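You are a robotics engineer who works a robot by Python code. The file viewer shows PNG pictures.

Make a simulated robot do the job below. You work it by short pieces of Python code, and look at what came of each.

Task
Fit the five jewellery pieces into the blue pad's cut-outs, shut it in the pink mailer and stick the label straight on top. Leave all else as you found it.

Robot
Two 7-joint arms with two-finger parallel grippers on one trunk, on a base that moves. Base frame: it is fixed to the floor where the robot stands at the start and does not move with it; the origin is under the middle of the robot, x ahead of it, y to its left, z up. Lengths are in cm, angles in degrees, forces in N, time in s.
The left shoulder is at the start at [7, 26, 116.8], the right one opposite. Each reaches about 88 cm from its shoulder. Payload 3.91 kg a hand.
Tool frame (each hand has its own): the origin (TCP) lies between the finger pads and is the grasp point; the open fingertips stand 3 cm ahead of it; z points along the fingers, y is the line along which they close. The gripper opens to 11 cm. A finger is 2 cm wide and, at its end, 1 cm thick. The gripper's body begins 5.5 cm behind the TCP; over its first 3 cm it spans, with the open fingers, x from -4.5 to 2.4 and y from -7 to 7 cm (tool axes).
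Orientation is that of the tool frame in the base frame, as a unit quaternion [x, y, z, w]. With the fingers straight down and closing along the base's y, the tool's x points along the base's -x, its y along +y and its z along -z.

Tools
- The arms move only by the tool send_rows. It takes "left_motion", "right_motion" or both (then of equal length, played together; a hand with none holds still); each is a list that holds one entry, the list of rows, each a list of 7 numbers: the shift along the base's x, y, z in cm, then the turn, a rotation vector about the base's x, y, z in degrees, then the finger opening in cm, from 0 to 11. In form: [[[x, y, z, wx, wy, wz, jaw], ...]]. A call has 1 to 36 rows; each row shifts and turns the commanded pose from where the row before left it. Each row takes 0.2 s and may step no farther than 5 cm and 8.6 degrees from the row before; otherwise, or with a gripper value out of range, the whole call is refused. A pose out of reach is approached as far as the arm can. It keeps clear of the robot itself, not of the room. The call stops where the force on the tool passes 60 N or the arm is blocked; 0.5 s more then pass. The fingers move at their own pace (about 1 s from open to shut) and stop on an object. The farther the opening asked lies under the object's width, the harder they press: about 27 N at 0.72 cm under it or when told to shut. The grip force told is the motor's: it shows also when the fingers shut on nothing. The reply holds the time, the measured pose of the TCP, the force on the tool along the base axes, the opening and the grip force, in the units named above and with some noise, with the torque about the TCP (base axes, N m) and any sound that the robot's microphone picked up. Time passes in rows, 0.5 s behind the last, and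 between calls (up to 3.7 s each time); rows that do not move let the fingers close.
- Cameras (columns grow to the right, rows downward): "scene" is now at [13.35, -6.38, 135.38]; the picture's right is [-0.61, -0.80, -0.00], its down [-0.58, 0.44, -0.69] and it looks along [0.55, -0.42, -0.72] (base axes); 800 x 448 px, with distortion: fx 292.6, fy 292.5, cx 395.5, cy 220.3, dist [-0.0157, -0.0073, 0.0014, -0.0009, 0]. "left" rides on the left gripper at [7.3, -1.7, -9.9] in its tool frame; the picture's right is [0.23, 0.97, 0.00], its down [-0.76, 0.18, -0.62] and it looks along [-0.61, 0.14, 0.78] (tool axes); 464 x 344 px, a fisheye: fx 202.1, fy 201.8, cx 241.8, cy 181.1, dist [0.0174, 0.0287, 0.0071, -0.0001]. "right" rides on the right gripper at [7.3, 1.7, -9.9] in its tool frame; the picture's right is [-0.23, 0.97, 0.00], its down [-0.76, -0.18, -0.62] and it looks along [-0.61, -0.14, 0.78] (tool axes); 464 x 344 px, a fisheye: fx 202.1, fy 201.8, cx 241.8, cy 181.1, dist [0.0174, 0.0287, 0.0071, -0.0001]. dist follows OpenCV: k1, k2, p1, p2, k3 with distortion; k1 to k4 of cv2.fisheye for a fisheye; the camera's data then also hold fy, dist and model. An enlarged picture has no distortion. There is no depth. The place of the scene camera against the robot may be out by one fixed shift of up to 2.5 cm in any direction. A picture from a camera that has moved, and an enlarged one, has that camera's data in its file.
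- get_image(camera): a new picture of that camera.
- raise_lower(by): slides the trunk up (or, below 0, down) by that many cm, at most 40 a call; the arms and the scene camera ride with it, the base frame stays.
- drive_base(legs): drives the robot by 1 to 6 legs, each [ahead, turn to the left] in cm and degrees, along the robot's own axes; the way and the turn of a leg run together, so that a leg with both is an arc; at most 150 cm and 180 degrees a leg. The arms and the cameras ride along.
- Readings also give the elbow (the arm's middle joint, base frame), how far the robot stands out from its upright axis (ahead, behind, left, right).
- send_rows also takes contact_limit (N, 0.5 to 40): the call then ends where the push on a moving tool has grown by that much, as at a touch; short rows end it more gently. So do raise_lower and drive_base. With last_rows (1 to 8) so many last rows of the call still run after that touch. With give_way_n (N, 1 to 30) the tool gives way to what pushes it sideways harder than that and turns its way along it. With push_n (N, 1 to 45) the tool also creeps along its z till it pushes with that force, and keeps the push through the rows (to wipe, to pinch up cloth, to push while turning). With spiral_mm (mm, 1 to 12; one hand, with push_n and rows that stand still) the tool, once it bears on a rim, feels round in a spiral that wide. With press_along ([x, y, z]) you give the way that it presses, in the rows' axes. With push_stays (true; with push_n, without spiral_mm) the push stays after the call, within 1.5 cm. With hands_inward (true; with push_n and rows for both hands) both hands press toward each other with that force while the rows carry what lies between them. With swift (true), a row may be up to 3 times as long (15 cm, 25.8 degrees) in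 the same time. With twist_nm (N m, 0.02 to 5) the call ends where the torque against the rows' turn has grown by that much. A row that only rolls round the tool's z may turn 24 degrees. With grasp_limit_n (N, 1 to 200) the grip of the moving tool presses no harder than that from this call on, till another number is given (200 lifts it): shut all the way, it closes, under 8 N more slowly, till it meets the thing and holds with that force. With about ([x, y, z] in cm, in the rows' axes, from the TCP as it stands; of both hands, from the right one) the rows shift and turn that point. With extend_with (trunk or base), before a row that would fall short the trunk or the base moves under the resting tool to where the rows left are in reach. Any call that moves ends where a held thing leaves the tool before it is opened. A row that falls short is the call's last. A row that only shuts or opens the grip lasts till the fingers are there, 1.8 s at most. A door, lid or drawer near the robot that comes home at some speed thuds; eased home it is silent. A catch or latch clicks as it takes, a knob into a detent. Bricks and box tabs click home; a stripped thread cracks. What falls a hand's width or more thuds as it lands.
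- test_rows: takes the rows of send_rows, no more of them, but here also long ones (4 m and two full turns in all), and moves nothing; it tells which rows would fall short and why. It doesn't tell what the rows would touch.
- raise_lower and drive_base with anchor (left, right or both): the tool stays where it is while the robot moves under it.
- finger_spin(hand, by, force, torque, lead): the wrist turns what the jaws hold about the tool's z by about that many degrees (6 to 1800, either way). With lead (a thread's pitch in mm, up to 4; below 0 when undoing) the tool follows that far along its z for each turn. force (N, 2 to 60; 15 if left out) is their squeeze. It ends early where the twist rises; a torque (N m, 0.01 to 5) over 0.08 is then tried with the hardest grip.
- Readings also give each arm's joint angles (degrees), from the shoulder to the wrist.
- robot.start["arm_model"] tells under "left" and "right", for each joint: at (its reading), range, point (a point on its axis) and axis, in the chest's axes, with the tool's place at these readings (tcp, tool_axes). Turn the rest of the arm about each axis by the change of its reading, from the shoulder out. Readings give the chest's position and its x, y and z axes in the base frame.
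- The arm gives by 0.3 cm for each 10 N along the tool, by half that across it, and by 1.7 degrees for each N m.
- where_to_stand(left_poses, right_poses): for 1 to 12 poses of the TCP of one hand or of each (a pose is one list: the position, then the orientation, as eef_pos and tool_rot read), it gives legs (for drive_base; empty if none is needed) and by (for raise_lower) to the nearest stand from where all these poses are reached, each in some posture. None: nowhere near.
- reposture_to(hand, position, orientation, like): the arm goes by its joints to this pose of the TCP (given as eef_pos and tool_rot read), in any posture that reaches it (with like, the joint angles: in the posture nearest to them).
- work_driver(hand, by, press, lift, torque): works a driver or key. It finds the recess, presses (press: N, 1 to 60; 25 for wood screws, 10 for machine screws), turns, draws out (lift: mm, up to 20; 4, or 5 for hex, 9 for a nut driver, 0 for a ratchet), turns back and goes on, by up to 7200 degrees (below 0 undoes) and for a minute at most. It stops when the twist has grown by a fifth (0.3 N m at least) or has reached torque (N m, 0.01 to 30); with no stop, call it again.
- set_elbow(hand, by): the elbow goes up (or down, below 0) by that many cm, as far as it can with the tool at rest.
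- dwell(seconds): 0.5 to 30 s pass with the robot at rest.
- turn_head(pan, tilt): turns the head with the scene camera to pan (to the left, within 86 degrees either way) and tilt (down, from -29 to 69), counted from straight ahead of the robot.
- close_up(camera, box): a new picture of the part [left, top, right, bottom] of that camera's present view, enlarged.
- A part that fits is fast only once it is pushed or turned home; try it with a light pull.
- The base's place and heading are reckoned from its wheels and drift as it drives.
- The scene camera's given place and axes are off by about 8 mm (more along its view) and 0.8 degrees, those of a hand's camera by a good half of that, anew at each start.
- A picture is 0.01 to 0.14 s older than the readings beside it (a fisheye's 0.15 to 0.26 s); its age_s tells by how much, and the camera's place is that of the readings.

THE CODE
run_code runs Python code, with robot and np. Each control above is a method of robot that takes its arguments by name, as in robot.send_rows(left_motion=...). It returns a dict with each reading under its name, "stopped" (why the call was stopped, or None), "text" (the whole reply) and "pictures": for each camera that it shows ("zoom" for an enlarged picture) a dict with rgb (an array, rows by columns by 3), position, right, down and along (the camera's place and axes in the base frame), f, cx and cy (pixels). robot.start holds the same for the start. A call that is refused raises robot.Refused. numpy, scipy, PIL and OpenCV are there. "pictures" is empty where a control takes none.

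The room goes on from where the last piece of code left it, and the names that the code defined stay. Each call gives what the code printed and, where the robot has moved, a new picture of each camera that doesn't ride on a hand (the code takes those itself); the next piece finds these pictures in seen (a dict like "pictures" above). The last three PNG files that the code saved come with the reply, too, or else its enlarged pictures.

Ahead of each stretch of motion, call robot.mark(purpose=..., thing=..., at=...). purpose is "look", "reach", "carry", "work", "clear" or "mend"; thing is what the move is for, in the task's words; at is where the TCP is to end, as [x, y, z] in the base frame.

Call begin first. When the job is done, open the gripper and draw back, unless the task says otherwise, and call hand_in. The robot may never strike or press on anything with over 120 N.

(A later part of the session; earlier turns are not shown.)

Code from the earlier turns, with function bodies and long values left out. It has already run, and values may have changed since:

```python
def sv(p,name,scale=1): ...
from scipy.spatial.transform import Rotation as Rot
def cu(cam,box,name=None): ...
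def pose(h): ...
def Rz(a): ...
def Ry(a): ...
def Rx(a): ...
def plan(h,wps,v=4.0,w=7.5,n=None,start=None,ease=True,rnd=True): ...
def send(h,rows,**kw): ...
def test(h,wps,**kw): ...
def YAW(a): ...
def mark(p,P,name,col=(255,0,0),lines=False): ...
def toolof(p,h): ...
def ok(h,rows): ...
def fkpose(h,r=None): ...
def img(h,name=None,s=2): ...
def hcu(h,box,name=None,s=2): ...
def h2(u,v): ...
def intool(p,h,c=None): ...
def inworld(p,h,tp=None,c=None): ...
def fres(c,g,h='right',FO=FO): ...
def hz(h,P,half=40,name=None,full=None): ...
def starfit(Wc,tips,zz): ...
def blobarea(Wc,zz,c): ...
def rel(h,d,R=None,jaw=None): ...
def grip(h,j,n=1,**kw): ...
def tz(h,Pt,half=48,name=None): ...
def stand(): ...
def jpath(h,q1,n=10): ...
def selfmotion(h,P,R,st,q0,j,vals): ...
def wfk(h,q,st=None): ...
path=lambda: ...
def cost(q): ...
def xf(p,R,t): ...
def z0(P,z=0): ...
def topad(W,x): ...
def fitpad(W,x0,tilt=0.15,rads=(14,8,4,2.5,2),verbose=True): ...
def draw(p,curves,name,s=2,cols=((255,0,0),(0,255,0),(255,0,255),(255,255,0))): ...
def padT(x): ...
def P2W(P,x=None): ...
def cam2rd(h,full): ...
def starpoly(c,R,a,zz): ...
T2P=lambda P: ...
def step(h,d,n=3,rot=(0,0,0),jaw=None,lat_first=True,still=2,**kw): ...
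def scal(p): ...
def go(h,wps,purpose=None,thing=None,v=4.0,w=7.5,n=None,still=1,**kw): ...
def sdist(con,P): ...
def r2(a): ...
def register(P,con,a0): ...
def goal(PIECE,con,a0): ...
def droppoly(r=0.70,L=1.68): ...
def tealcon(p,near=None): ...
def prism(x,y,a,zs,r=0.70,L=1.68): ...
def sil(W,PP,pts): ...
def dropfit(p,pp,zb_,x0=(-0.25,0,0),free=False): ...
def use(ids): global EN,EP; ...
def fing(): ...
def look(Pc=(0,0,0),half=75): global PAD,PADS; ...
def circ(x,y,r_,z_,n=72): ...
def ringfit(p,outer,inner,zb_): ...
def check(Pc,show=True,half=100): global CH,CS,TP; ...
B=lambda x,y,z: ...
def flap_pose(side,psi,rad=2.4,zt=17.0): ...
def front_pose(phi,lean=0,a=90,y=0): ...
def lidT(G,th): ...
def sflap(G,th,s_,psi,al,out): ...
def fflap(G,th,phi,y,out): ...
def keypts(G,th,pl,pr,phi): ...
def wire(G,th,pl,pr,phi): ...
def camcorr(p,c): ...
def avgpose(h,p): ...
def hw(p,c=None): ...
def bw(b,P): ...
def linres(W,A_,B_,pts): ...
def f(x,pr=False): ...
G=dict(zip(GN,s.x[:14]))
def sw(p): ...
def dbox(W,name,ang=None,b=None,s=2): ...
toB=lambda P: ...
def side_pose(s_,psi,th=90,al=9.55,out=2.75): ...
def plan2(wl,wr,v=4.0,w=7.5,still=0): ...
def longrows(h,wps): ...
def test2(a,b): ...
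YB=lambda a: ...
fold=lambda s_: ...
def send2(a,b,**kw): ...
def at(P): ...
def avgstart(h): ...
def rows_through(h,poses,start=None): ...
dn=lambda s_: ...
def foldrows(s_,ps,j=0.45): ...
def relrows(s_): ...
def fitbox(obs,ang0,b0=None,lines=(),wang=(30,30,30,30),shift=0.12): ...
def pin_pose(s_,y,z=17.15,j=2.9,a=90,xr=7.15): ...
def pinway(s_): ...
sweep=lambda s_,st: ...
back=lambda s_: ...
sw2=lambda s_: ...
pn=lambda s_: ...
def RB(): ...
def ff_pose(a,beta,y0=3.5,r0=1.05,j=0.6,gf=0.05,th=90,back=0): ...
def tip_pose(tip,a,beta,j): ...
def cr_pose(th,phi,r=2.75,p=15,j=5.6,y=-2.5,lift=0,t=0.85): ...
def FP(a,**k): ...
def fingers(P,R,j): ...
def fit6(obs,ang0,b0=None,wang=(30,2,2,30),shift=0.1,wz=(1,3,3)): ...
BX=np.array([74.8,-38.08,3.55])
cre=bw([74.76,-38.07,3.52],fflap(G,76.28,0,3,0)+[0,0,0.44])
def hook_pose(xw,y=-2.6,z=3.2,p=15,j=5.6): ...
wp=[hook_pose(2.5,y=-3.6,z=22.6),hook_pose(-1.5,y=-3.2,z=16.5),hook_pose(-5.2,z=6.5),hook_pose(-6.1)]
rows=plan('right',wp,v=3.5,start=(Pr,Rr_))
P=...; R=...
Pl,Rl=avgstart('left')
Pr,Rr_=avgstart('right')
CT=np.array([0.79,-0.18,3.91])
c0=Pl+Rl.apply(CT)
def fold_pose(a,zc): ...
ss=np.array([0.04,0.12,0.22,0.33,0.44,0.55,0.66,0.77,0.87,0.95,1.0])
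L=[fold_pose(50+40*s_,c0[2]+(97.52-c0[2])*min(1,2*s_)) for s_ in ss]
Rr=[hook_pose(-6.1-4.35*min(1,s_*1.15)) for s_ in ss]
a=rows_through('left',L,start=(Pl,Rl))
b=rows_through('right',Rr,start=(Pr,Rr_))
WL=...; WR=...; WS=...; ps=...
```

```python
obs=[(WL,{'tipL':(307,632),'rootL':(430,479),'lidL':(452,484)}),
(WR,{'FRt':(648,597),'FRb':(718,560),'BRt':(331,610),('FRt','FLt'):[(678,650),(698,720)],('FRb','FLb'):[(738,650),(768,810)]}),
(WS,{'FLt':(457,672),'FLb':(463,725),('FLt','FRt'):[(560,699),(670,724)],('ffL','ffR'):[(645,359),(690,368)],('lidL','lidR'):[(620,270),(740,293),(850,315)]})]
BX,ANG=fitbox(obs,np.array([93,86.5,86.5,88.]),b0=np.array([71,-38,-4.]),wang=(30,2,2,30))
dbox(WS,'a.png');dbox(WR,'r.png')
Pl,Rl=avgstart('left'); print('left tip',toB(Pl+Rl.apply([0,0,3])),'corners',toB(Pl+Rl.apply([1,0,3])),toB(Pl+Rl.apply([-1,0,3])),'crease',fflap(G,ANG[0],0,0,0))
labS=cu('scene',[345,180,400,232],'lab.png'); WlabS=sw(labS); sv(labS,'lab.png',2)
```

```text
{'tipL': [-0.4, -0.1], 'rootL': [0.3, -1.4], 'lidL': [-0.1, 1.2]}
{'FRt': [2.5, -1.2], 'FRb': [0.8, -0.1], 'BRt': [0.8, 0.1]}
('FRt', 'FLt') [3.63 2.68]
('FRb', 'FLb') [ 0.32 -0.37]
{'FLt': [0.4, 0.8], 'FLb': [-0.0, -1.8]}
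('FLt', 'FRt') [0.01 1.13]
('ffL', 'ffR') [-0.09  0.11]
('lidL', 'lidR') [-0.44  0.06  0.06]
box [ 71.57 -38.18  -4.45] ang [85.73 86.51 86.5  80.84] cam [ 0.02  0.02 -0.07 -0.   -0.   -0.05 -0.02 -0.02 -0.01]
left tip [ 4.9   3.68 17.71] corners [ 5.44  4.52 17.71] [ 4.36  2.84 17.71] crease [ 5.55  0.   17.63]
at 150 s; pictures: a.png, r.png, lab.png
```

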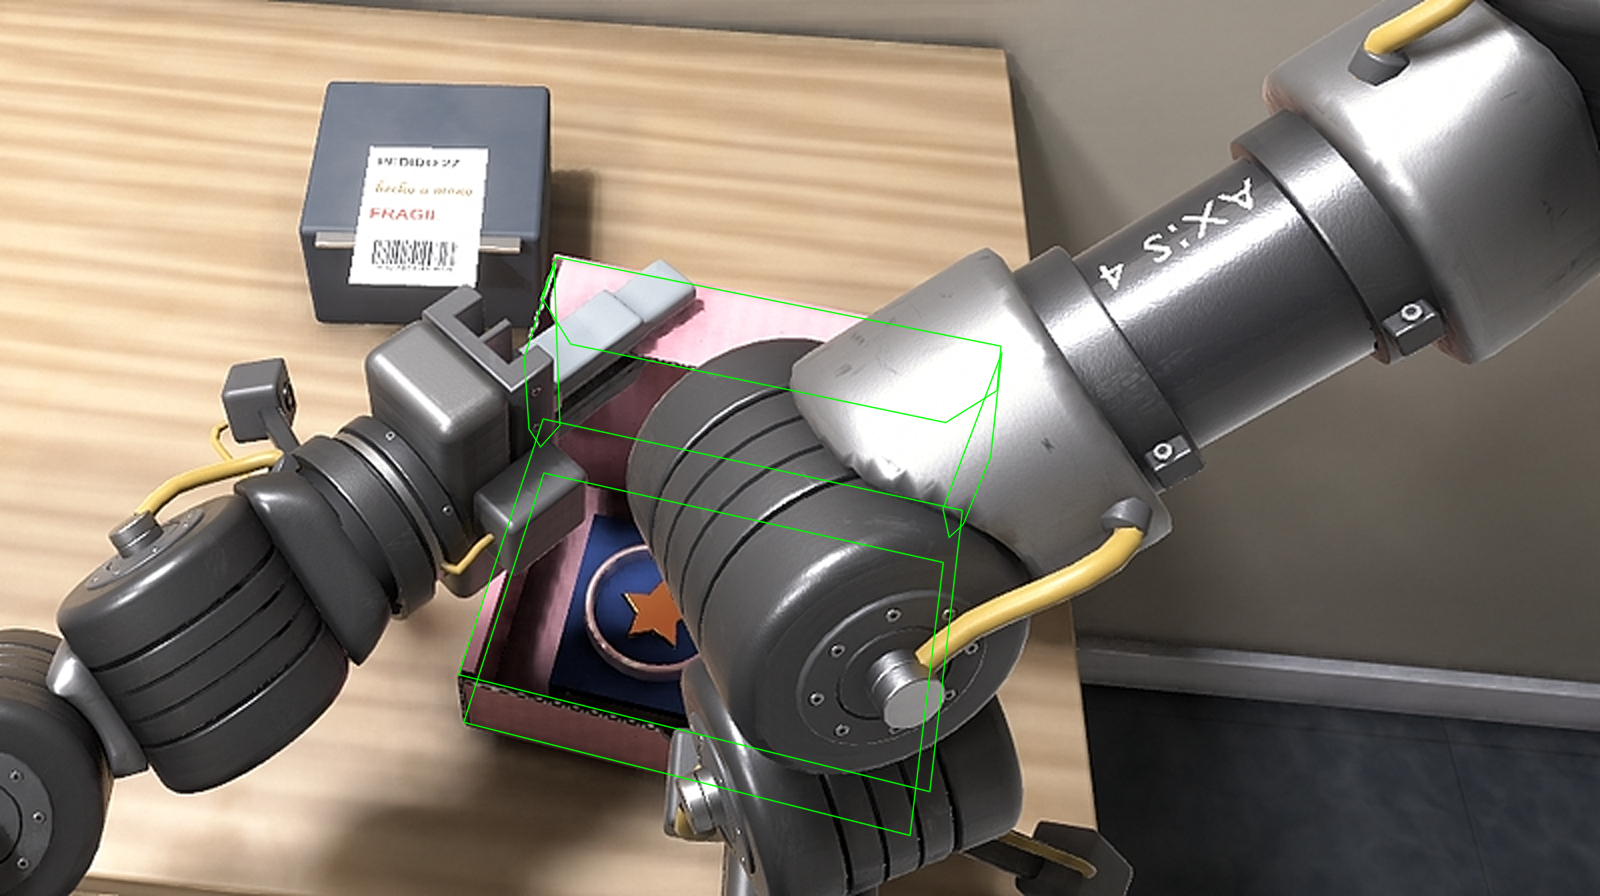

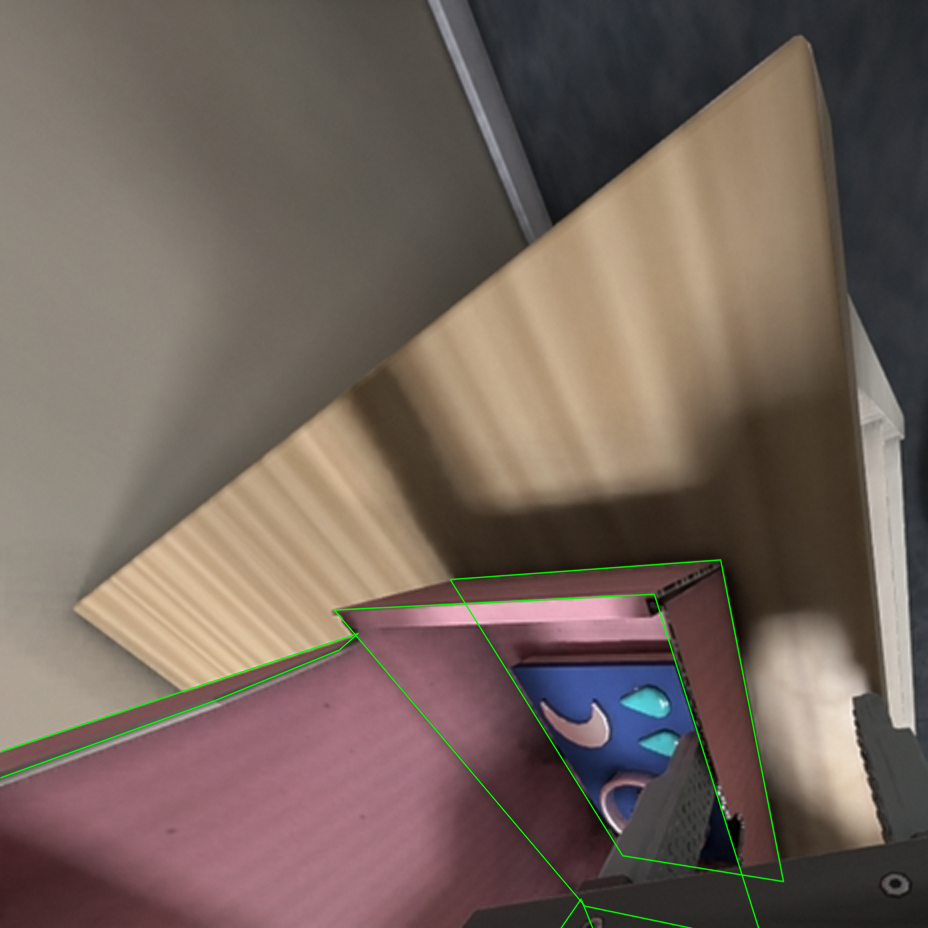

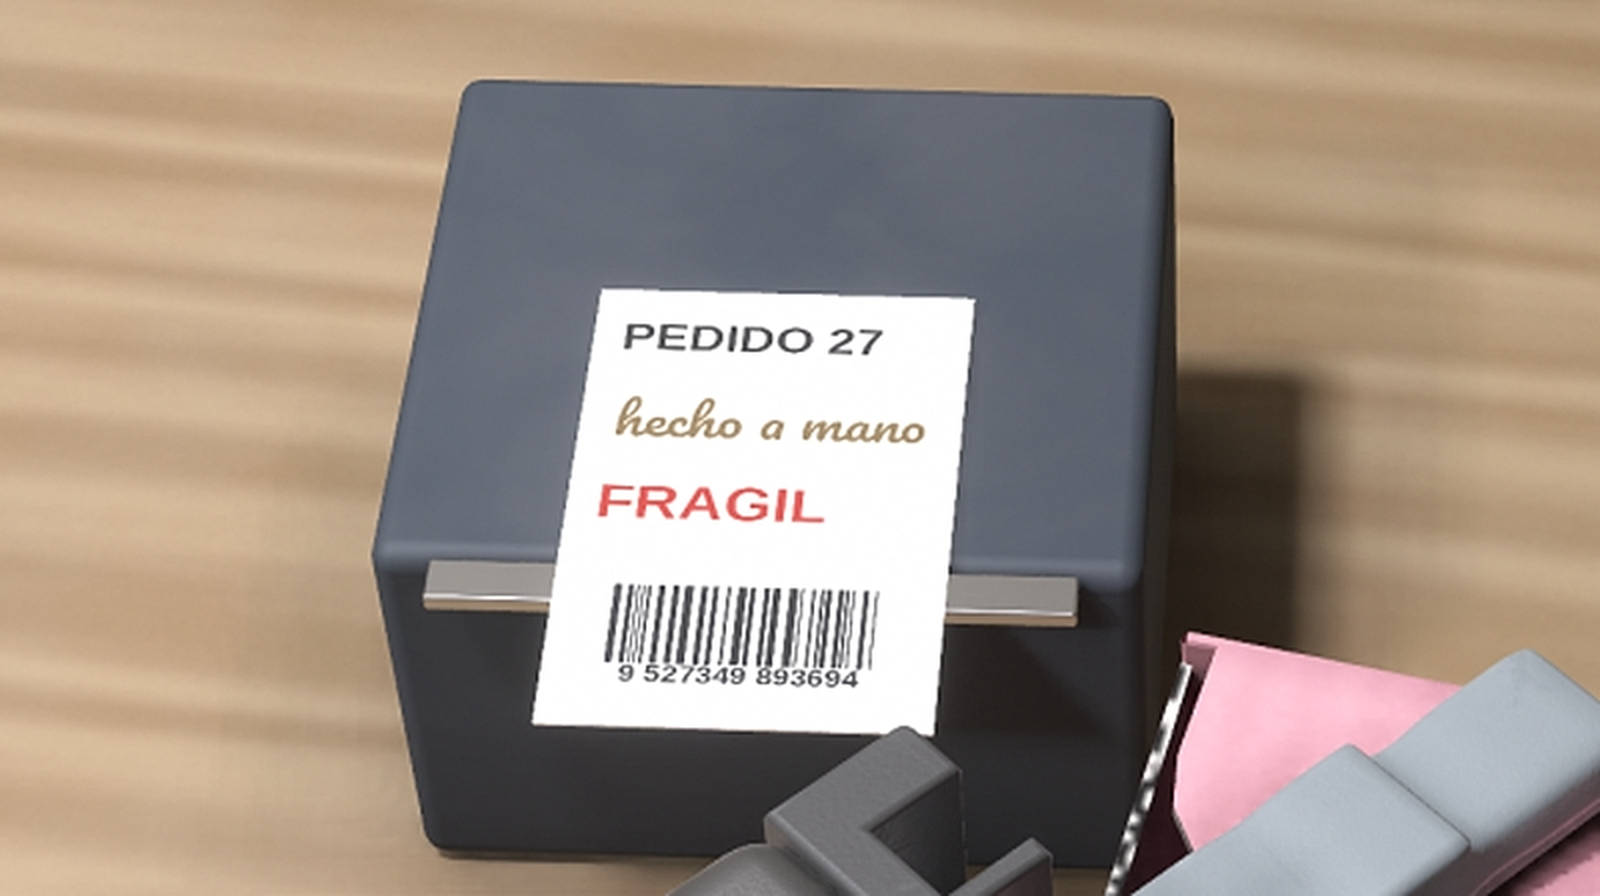

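```python
a=[[0,0,-0.2,0,0,0,0.7],[0,0,-0.16,0,0,0,0.7],[0,0,0,0,0,0,0.7]]
b=[[0,0,0,0,0,0,5.6],[0.2,0,0.1,0,0,-1,5.6],[0.35,0,0.35,0,0,-1.5,5.6]]
robot.mark(purpose='work',thing='front flap of the pink mailer',at=at(pose('left')[0]+[0,0,-0.36]))
r=send2(a,b)
ps=cu('scene',[340,170,540,335]); WS=sw(ps); dbox(WS,'a.png')
cr=hcu('right',[30,30,270,230]); WR=hw(cr); dbox(WR,'r.png')
```

```text
t 150.5 stopped: None
  left [74.56, -33.1, 97.36] [0.635, 0.314, 0.314, 0.633] F [-0.8, -0.8, 4.8] T [-0.03, -0.06, 0.03] jaw 0.75 2.1 q [45.7, 32.8, -100.8, 107.0, 44.8, -17.7, -48.1] elb [49.2, 5.12, 105.16]
  right [62.05, -41.48, 85.97] [0.709, -0.693, 0.093, -0.091] F [-0.2, -0.4, 0.4] T [0.01, 0.02, -0.01] jaw 5.59 0.1 q [84.9, -5.7, -124.2, 109.5, -67.0, -28.8, 118.4] elb [67.54, -57.6, 124.32]
  > left joints allow a turn about the tool's z of: [130.0, -230.0]
  > right joints allow a turn about the tool's z of: [50.0, -300.0]
at 151 s; pictures: scene, a.png, r.png
```

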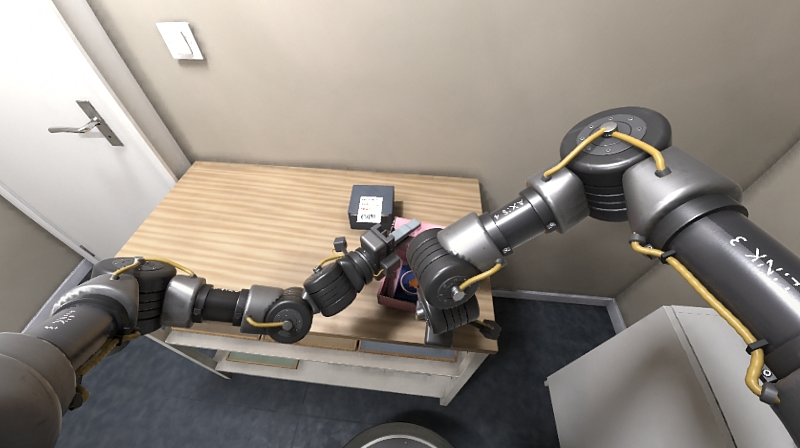

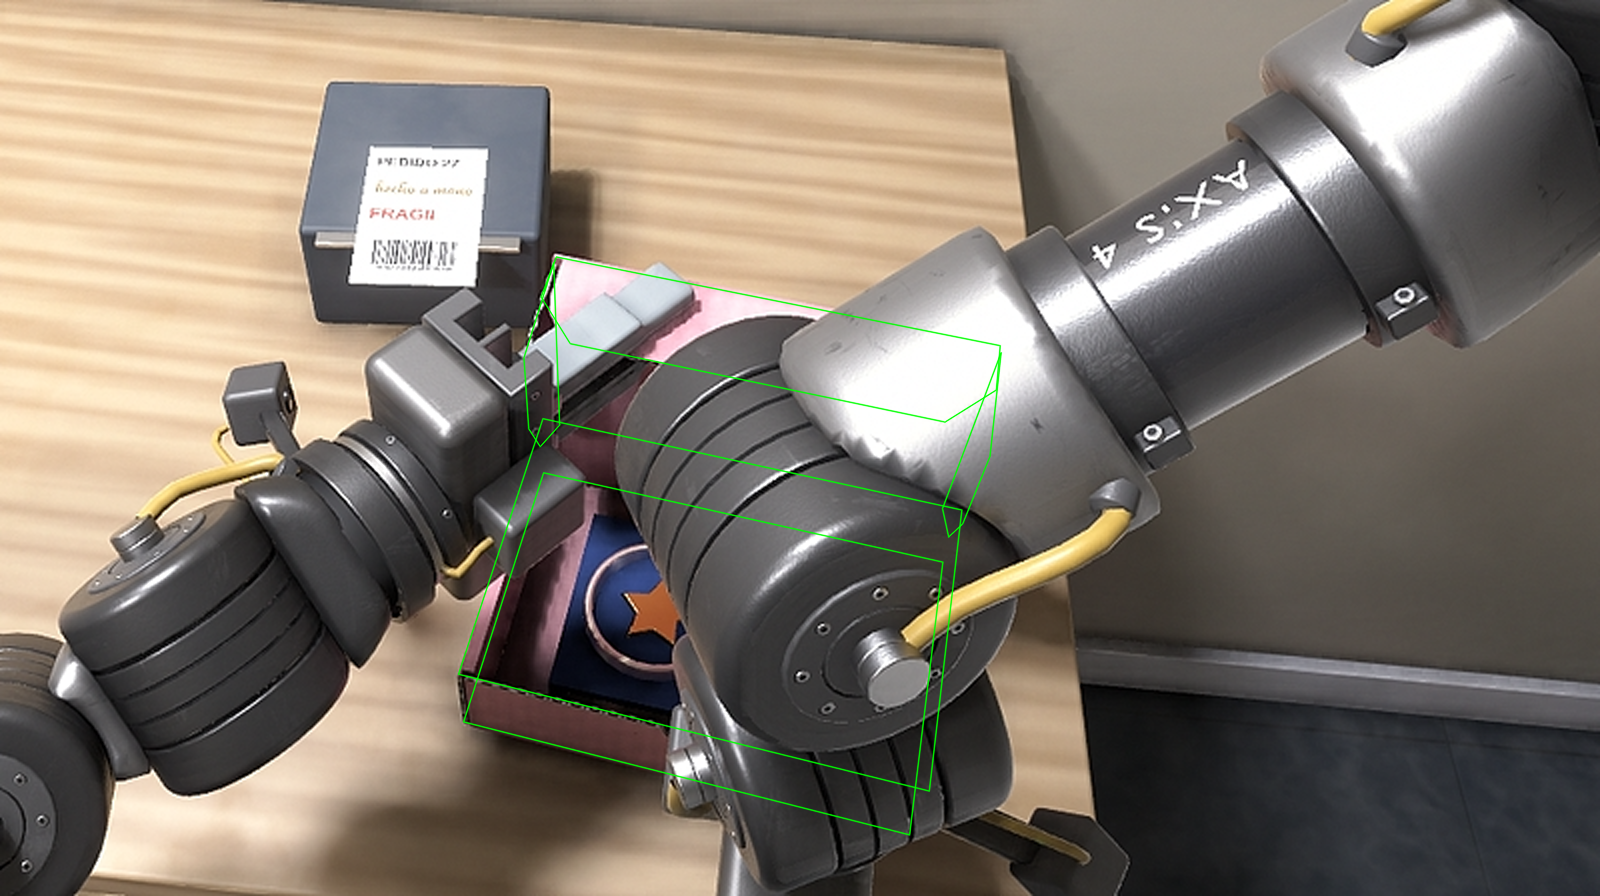

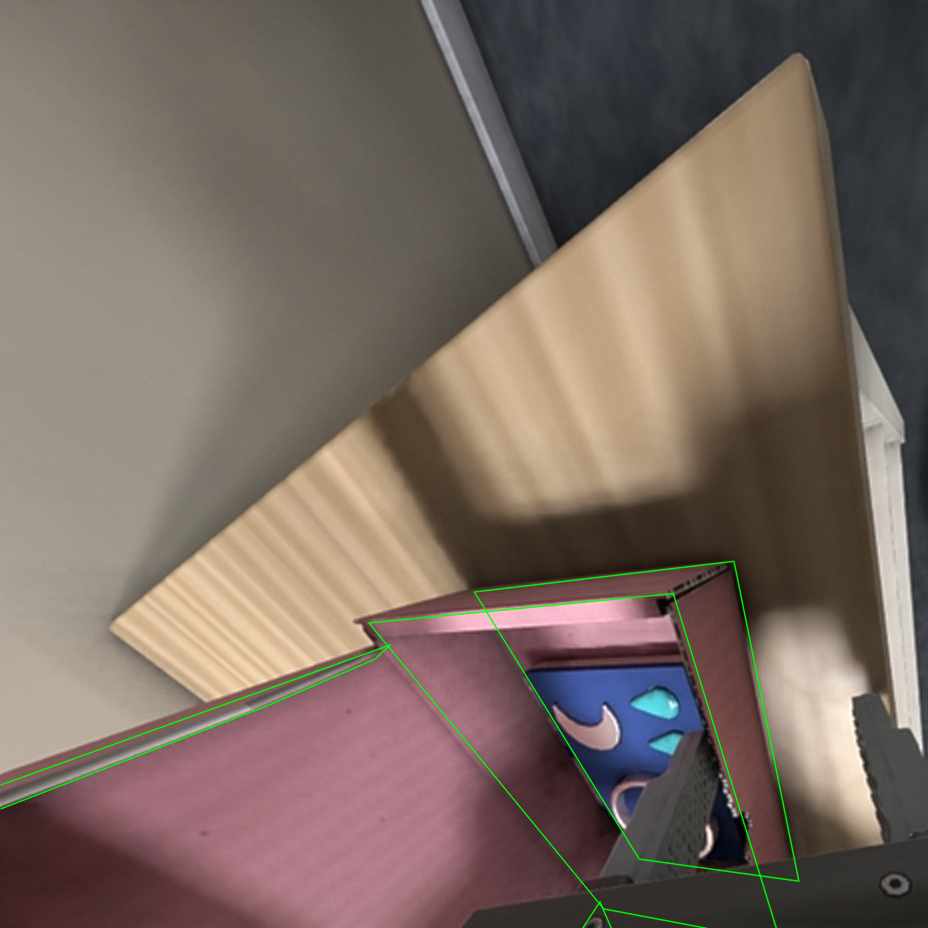

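```python
BX=np.array([71.68,-38.18,-3.8]); ANG=np.array([85.4,86.5,86.5,85.2])
Pr,Rr_=avgstart('right')
wp=[hook_pose(-5.6,y=-2.8,z=7),hook_pose(-4.6,y=-2.8,z=14),cr_pose(85.4,85.2,r=7.6,y=-1.6,lift=1.8),cr_pose(85.4,85.2,r=4.3,y=-0.4,lift=1.7),cr_pose(85.4,85.2,r=2.8,y=0,lift=0.55)]
rows=plan('right',wp,v=3.5,start=(Pr,Rr_))
P,R=Pr.copy(),Rr_
for r_ in rows:
    P=P+r_[:3]; R=Rot.from_rotvec(r_[3:6],degrees=True)*R
    print(toB(P+R.apply([0,-3.8,3])).round(1),'body rear',toB(P+R.apply([-2.4,-5.6,-5.5])).round(1),'front tip',toB(P+R.apply([0,3.8,3])).round(1),'rearbox',toB(P+R.apply([-5,0,-6])).round(1))
Pl,Rl=pose('left');print('left rear box',toB(Pl+Rl.apply([-5,0,-6])).round(1),toB(Pl+Rl.apply([-5,0,-10])).round(1),'body',toB(Pl+Rl.apply([-2.4,5.6,-5.5])).round(1))
if ok('right',rows):
    robot.mark(purpose='reach',thing='front flap of the pink mailer',at=at(wp[-1][0]))
    r=send('right',rows)
    ps=cu('scene',[340,170,540,335]); WS=sw(ps); sv(ps,'a.png',2)
    cl=hcu('left',[150,20,370,230],'l.png'); WL=hw(cl)
    cr=hcu('right',[190,20,400,220],'r.png'); WR=hw(cr)
```

```text
[-5.1 -3.2  5.7] body rear [-5.7 -0.8 14.3] front tip [-12.5  -3.5   3.7] rearbox [-11.3   1.5  13.4]
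[-5.5 -2.8  8.7] body rear [-5.9 -0.4 17.4] front tip [-12.8  -2.8   6.7] rearbox [-11.5   2.2  16.4]
[-5.8 -2.8 11.9] body rear [-6.3 -0.4 20.5] front tip [-13.2  -2.8   9.9] rearbox [-11.8   2.2  19.6]
[-5.5 -2.7 14.7] body rear [-6.  -0.3 23.4] front tip [-12.9  -2.7  12.7] rearbox [-11.5   2.3  22.4]
[-2.9 -2.4 16.5] body rear [-3.4 -0.  25.2] front tip [-10.2  -2.4  14.5] rearbox [-8.9  2.6 24.2]
[-0.3 -2.1 18.3] body rear [-0.8  0.3 27. ] front tip [-7.6 -2.1 16.4] rearbox [-6.3  2.9 26. ]
[ 2.3 -1.8 20.1] body rear [ 1.8  0.6 28.8] front tip [-5.  -1.8 18.2] rearbox [-3.7  3.2 27.8]
[ 5.  -1.3 21.4] body rear [ 4.5  1.1 30.1] front tip [-2.3 -1.3 19.5] rearbox [-1.   3.7 29.2]
[ 7.9 -0.3 21.1] body rear [ 7.5  2.1 29.7] front tip [ 0.6 -0.3 19.1] rearbox [ 1.9  4.7 28.8]
[ 9.   0.  20.2] body rear [ 8.6  2.4 28.9] front tip [ 1.7  0.  18.2] rearbox [ 3.   5.  27.9]
left rear box [-5.2  4.4 17.4] [-8.6  6.6 17.4] body [-3.4  6.3 23. ]
t 153.0 stopped: None
  right [76.3, -38.53, 102.07] [-0.679, 0.724, -0.091, 0.087] F [0.7, -0.6, -0.1] T [0.01, -0.02, 0.03] jaw 5.59 0.1 q [104.7, -2.2, -114.9, 92.5, -66.9, -0.7, 102.2] elb [67.47, -59.52, 137.21]
  > right joints allow a turn about the tool's z of: [70.0, -290.0]
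at 153 s; pictures: scene, a.png, l.png, r.png
```

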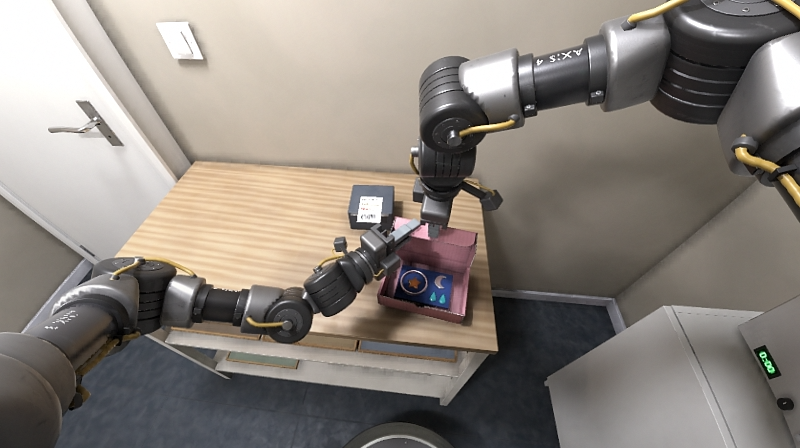

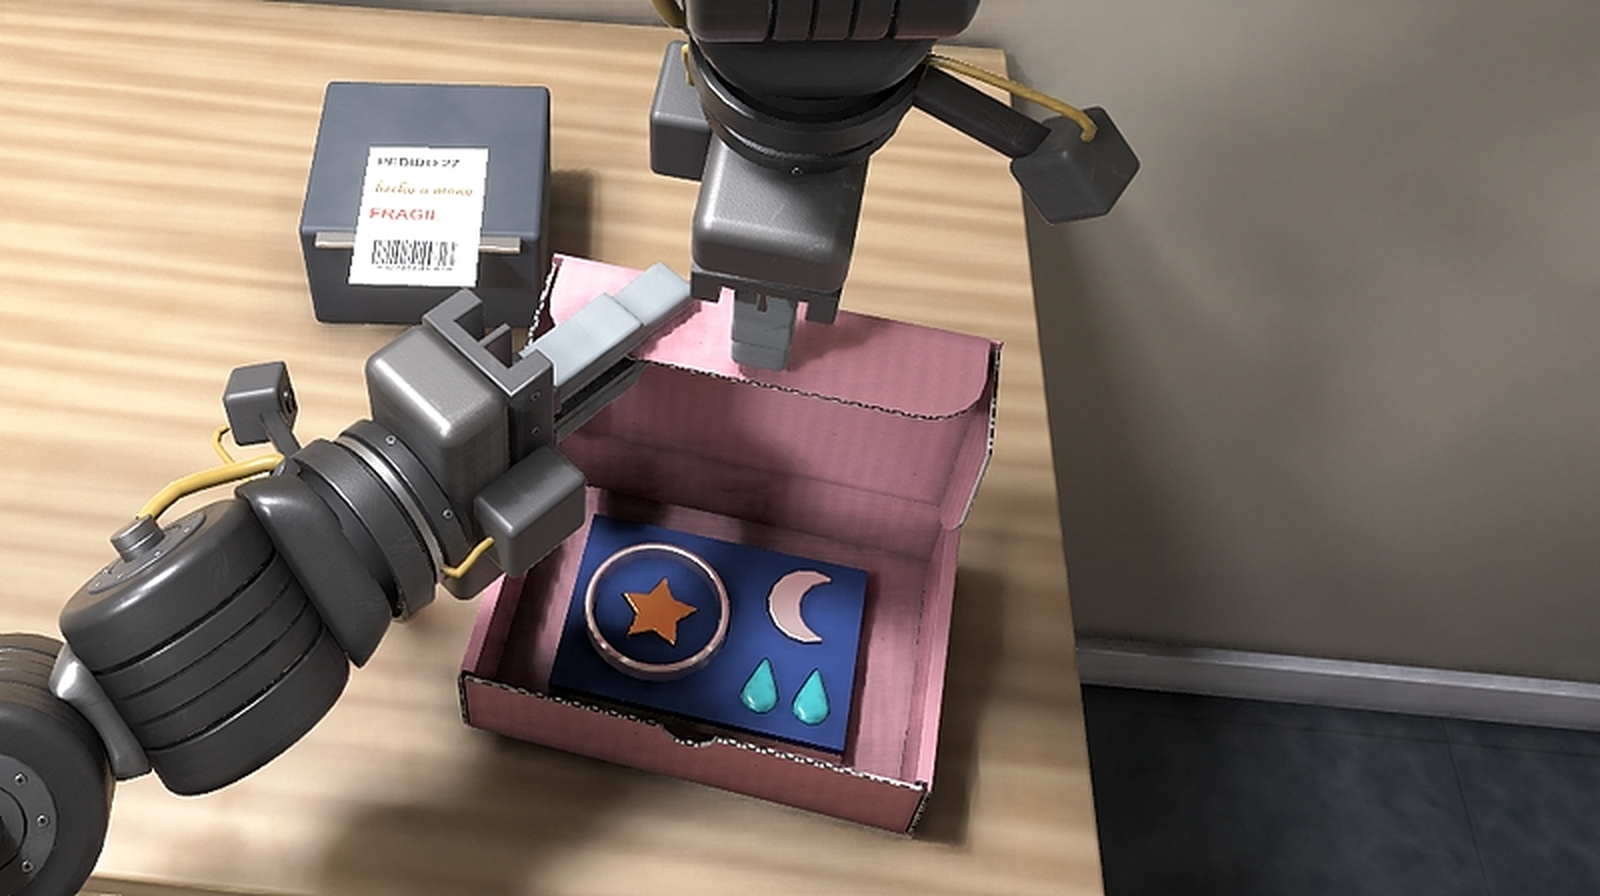

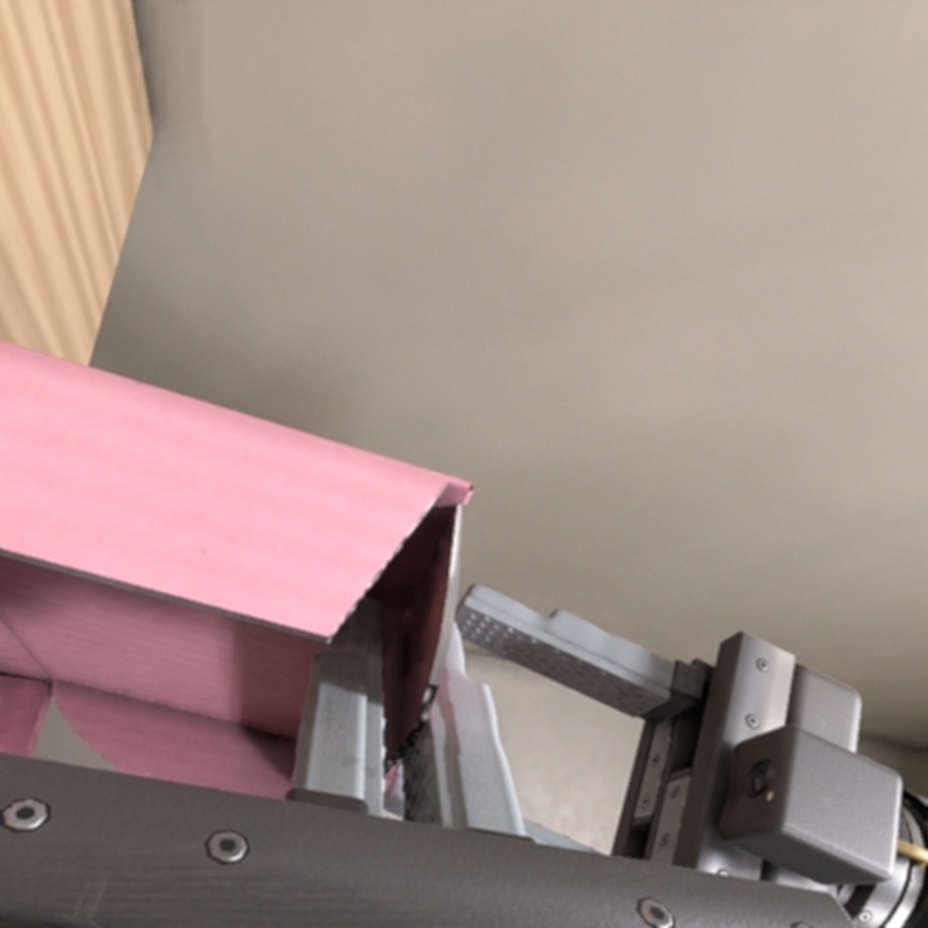

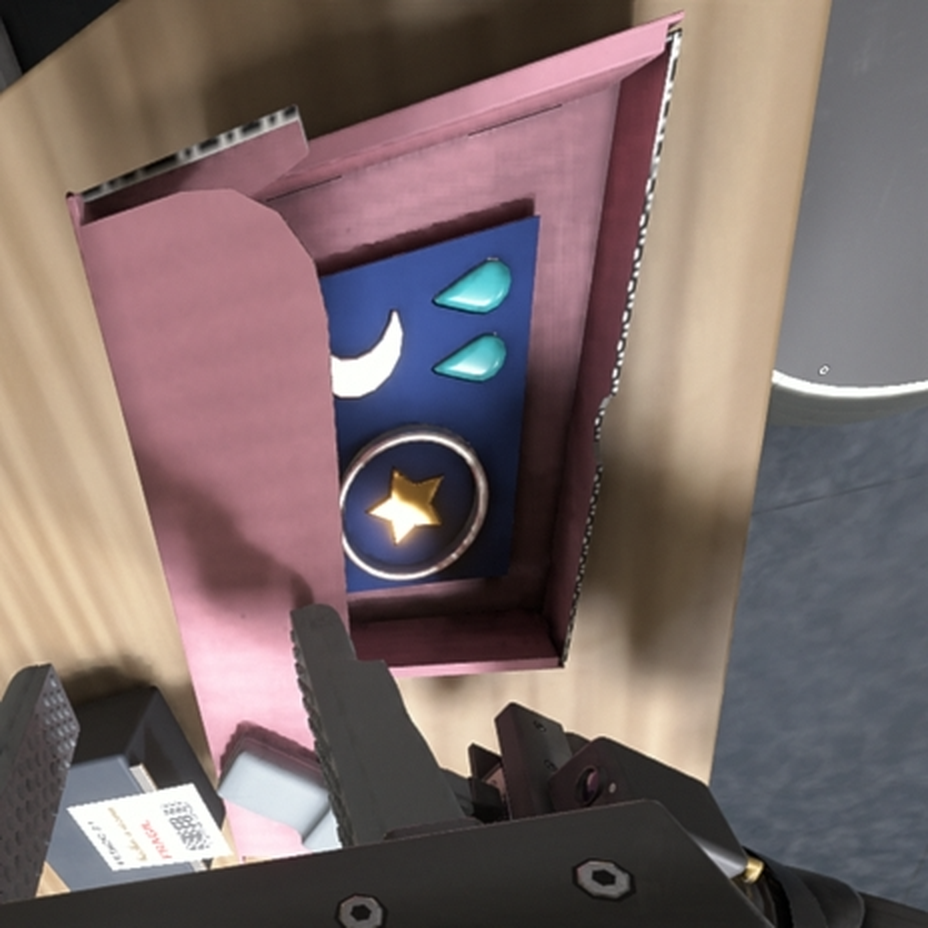

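```python
obs=[(WL,{'tipL':(328,639),'rootL':(446,484),'lidL':(468,488)}),
(WR,{'FRt':(684,12),'FLt':(566,667),'tipR':(298,106),'rootR':(82,194),('ffL','ffR'):[(329,340),(346,590)],('lidL','lidR'):[(108,340),(180,620)]}),
(WS,{'FLt':(457,671),'FLb':(463,724),'FRt':(935,787),'FRb':(913,835),('ffL','ffR'):[(660,364),(905,412)],('lidL','lidR'):[(620,270),(860,316),(980,339)]})]
BX,ANG=fitbox(obs,np.array([85,86.5,86.5,85.]),wang=(30,2,2,30))
Pr,Rr_=avgstart('right'); print('front tip inner',toB(Pr+Rr_.apply([0,2.8,3])),'crease',fflap(G,ANG[0],0,0,0))
# label seen by the right camera, for later
labR=hcu('right',[190,165,260,220]); WlabR=hw(labR); sv(labR,'lab.png',2)
tipR=hcu('right',[255,110,315,165]); draw(hw(tipR),[fingers(Pr,Rr_,5.6)],'r.png',2)
tipL=hcu('left',[240,130,310,190],'l.png')
```

```text
{'tipL': [-0.4, -0.0], 'rootL': [0.2, -1.7], 'lidL': [-0.2, 1.4]}
{'FRt': [0.2, -0.4], 'FLt': [-1.4, -0.2], 'tipR': [-2.2, 0.4], 'rootR': [-1.8, 0.2]}
('ffL', 'ffR') [4.47 3.5 ]
('lidL', 'lidR') [0.12 0.16]
{'FLt': [1.1, 2.1], 'FLb': [0.7, -0.6], 'FRt': [-2.2, 1.6], 'FRb': [-1.1, -0.4]}
('ffL', 'ffR') [-1.45 -0.29]
('lidL', 'lidR') [-0.66 -0.08  0.21]
box [ 71.61 -38.18  -4.21] ang [86.05 86.38 85.39 81.14] cam [ 0.01  0.01 -0.11 -0.05 -0.05  0.05  0.04  0.03  0.01]
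front tip inner [ 2.73 -0.04 18.51] crease [ 5.62  0.   17.63]
at 153 s; pictures: lab.png, r.png, l.png
```

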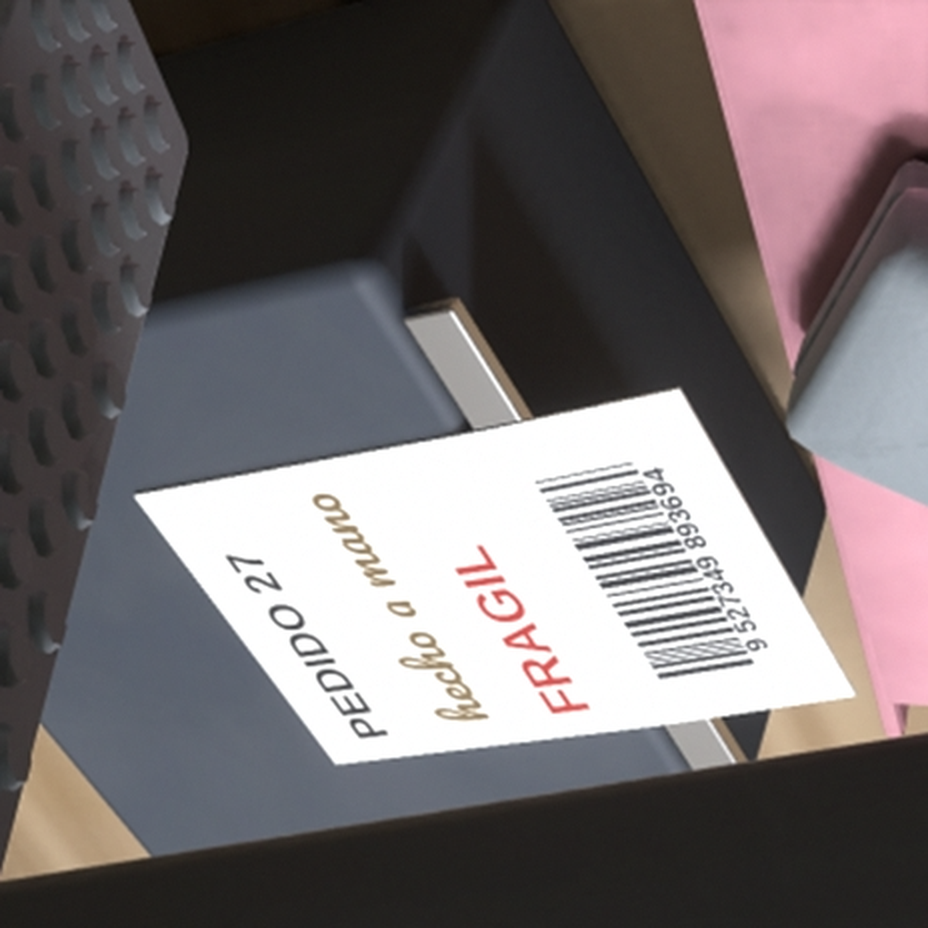

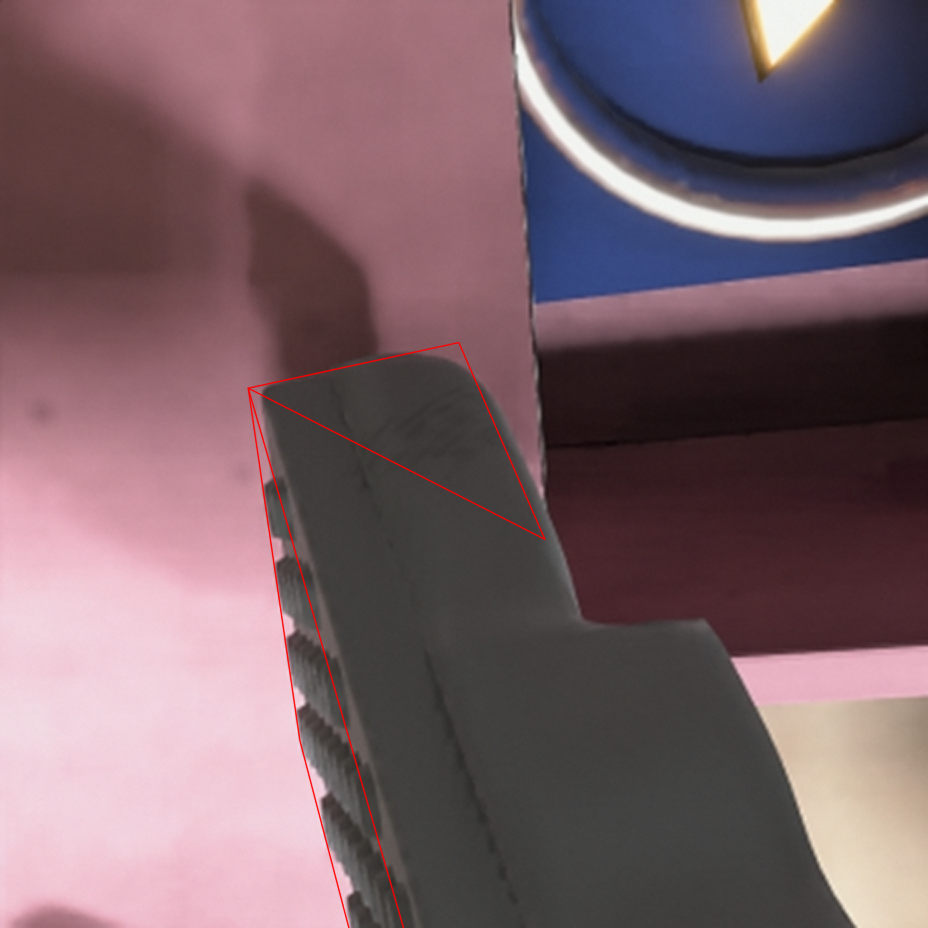

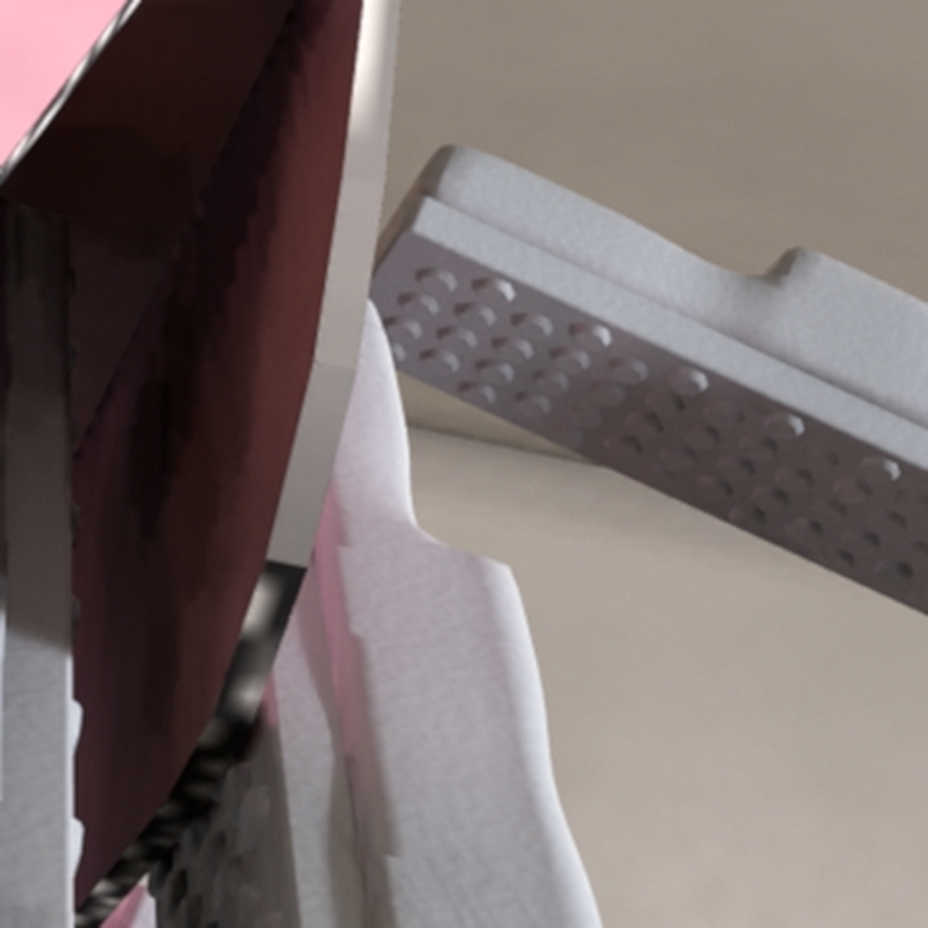

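```python
G['F']=4.25
def hold_pose(corner,a=68,beta=33,j=2.3):
    Rb=Ry(-a)*Rx(-beta)*YAW(90); return bw(BX,np.array(corner,float)-Rb.apply([-1,-(j/2+1),3])),RB()*Rb,j
Pl,Rl=avgstart('left'); Pr,Rr_=avgstart('right'); zl=Rl.apply([0,0,1])
CP=lambda th,phi,**k: cr_pose(th,phi,**{**dict(r=2.8,y=0),**k})
Rr=[CP(86,86,lift=0.25),CP(86,87),CP(86,89),CP(86.3,93.5),CP(86.7,98.5),CP(87,103),CP(87.2,105)]
L=[(Pl,Rl,0.7),(Pl,Rl,0.7),(Pl+[0,0,-0.15],Rl,1.2),(Pl+[0,0,-0.4],Rl,1.8),(Pl+[0,0,-0.6],Rl,2.3),(Pl+[0,0,-0.65]-0.3*zl,Rl,2.3),(Pl+[0,0,-0.7]-1.6*zl,Rl,2.3),(Pl+[0,0,-0.75]-4.0*zl,Rl,2.3),(Pl+[0,0,-1.1]-6.6*zl,Rl,2.3)]
print(toB(L[-1][0]+Rl.apply([-1,-2.15,3])))
L+=[hold_pose([-1.9,8.3,12.4],a=85),hold_pose([-1.4,9.4,9.8],a=78),hold_pose([-0.3,9.45,7.3],a=72),hold_pose([0.4,9.3,5.9],a=69),hold_pose([0.5,9.27,5.4],a=68)]
Rr+=[Rr[-1]]*(len(L)-len(Rr))
a=rows_through('left',L,start=(Pl,Rl)); b=rows_through('right',Rr,start=(Pr,Rr_))
if test2(a,b):
    robot.mark(purpose='work',thing='front flap of the pink mailer',at=at(Rr[-1][0]))
    r=send2(a[:7],b[:7])
    if r['stopped'] is None:
        robot.mark(purpose='reach',thing='left wall of the pink mailer',at=at(L[-1][0]))
        r=send('left',rows_through('left',L[7:]))
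    ps=cu('scene',[340,170,540,335]); WS=sw(ps); dbox(WS,'a.png',[87.2,86.4,86,105])
    cl=hcu('left',[200,20,440,230]); WL=hw(cl); dbox(WL,'l.png',[87.2,86.4,86,105])
    cr=hcu('right',[190,20,400,220]); WR=hw(cr); dbox(WR,'r.png',[87.2,86.4,86,105])
```

```text
[-1.07  6.42 14.21]
every row is in reach
t 154.9 stopped: None
  left [73.13, -32.31, 96.55] [0.634, 0.314, 0.314, 0.633] F [-0.7, 0.3, 0.8] T [0.01, 0.0, -0.03] jaw 2.26 0.2 q [43.7, 34.2, -101.2, 108.0, 46.1, -16.1, -49.6] elb [48.28, 5.8, 104.48]
  right [76.83, -38.5, 100.75] [-0.674, 0.728, -0.097, 0.087] F [-0.5, -0.9, 2.2] T [-0.02, 0.08, 0.0] jaw 5.59 0.0 q [102.9, -3.0, -116.0, 90.3, -66.6, -1.7, 101.7] elb [67.59, -59.04, 136.22]
  > left joints allow a turn about the tool's z of: [130.0, -230.0]
  > right joints allow a turn about the tool's z of: [70.0, -290.0]
t 156.7 stopped: None
  left [71.96, -26.16, 88.15] [0.689, 0.426, 0.191, 0.554] F [0.5, -0.4, -0.1] T [-0.02, 0.0, 0.01] jaw 2.26 0.0 q [47.2, 41.7, -105.3, 105.6, 30.9, -19.4, -25.5] elb [47.0, 9.69, 107.95]
  > left joints allow a turn about the tool's z of: [160.0, -210.0]
at 157 s; pictures: scene, a.png, l.png, r.png
```

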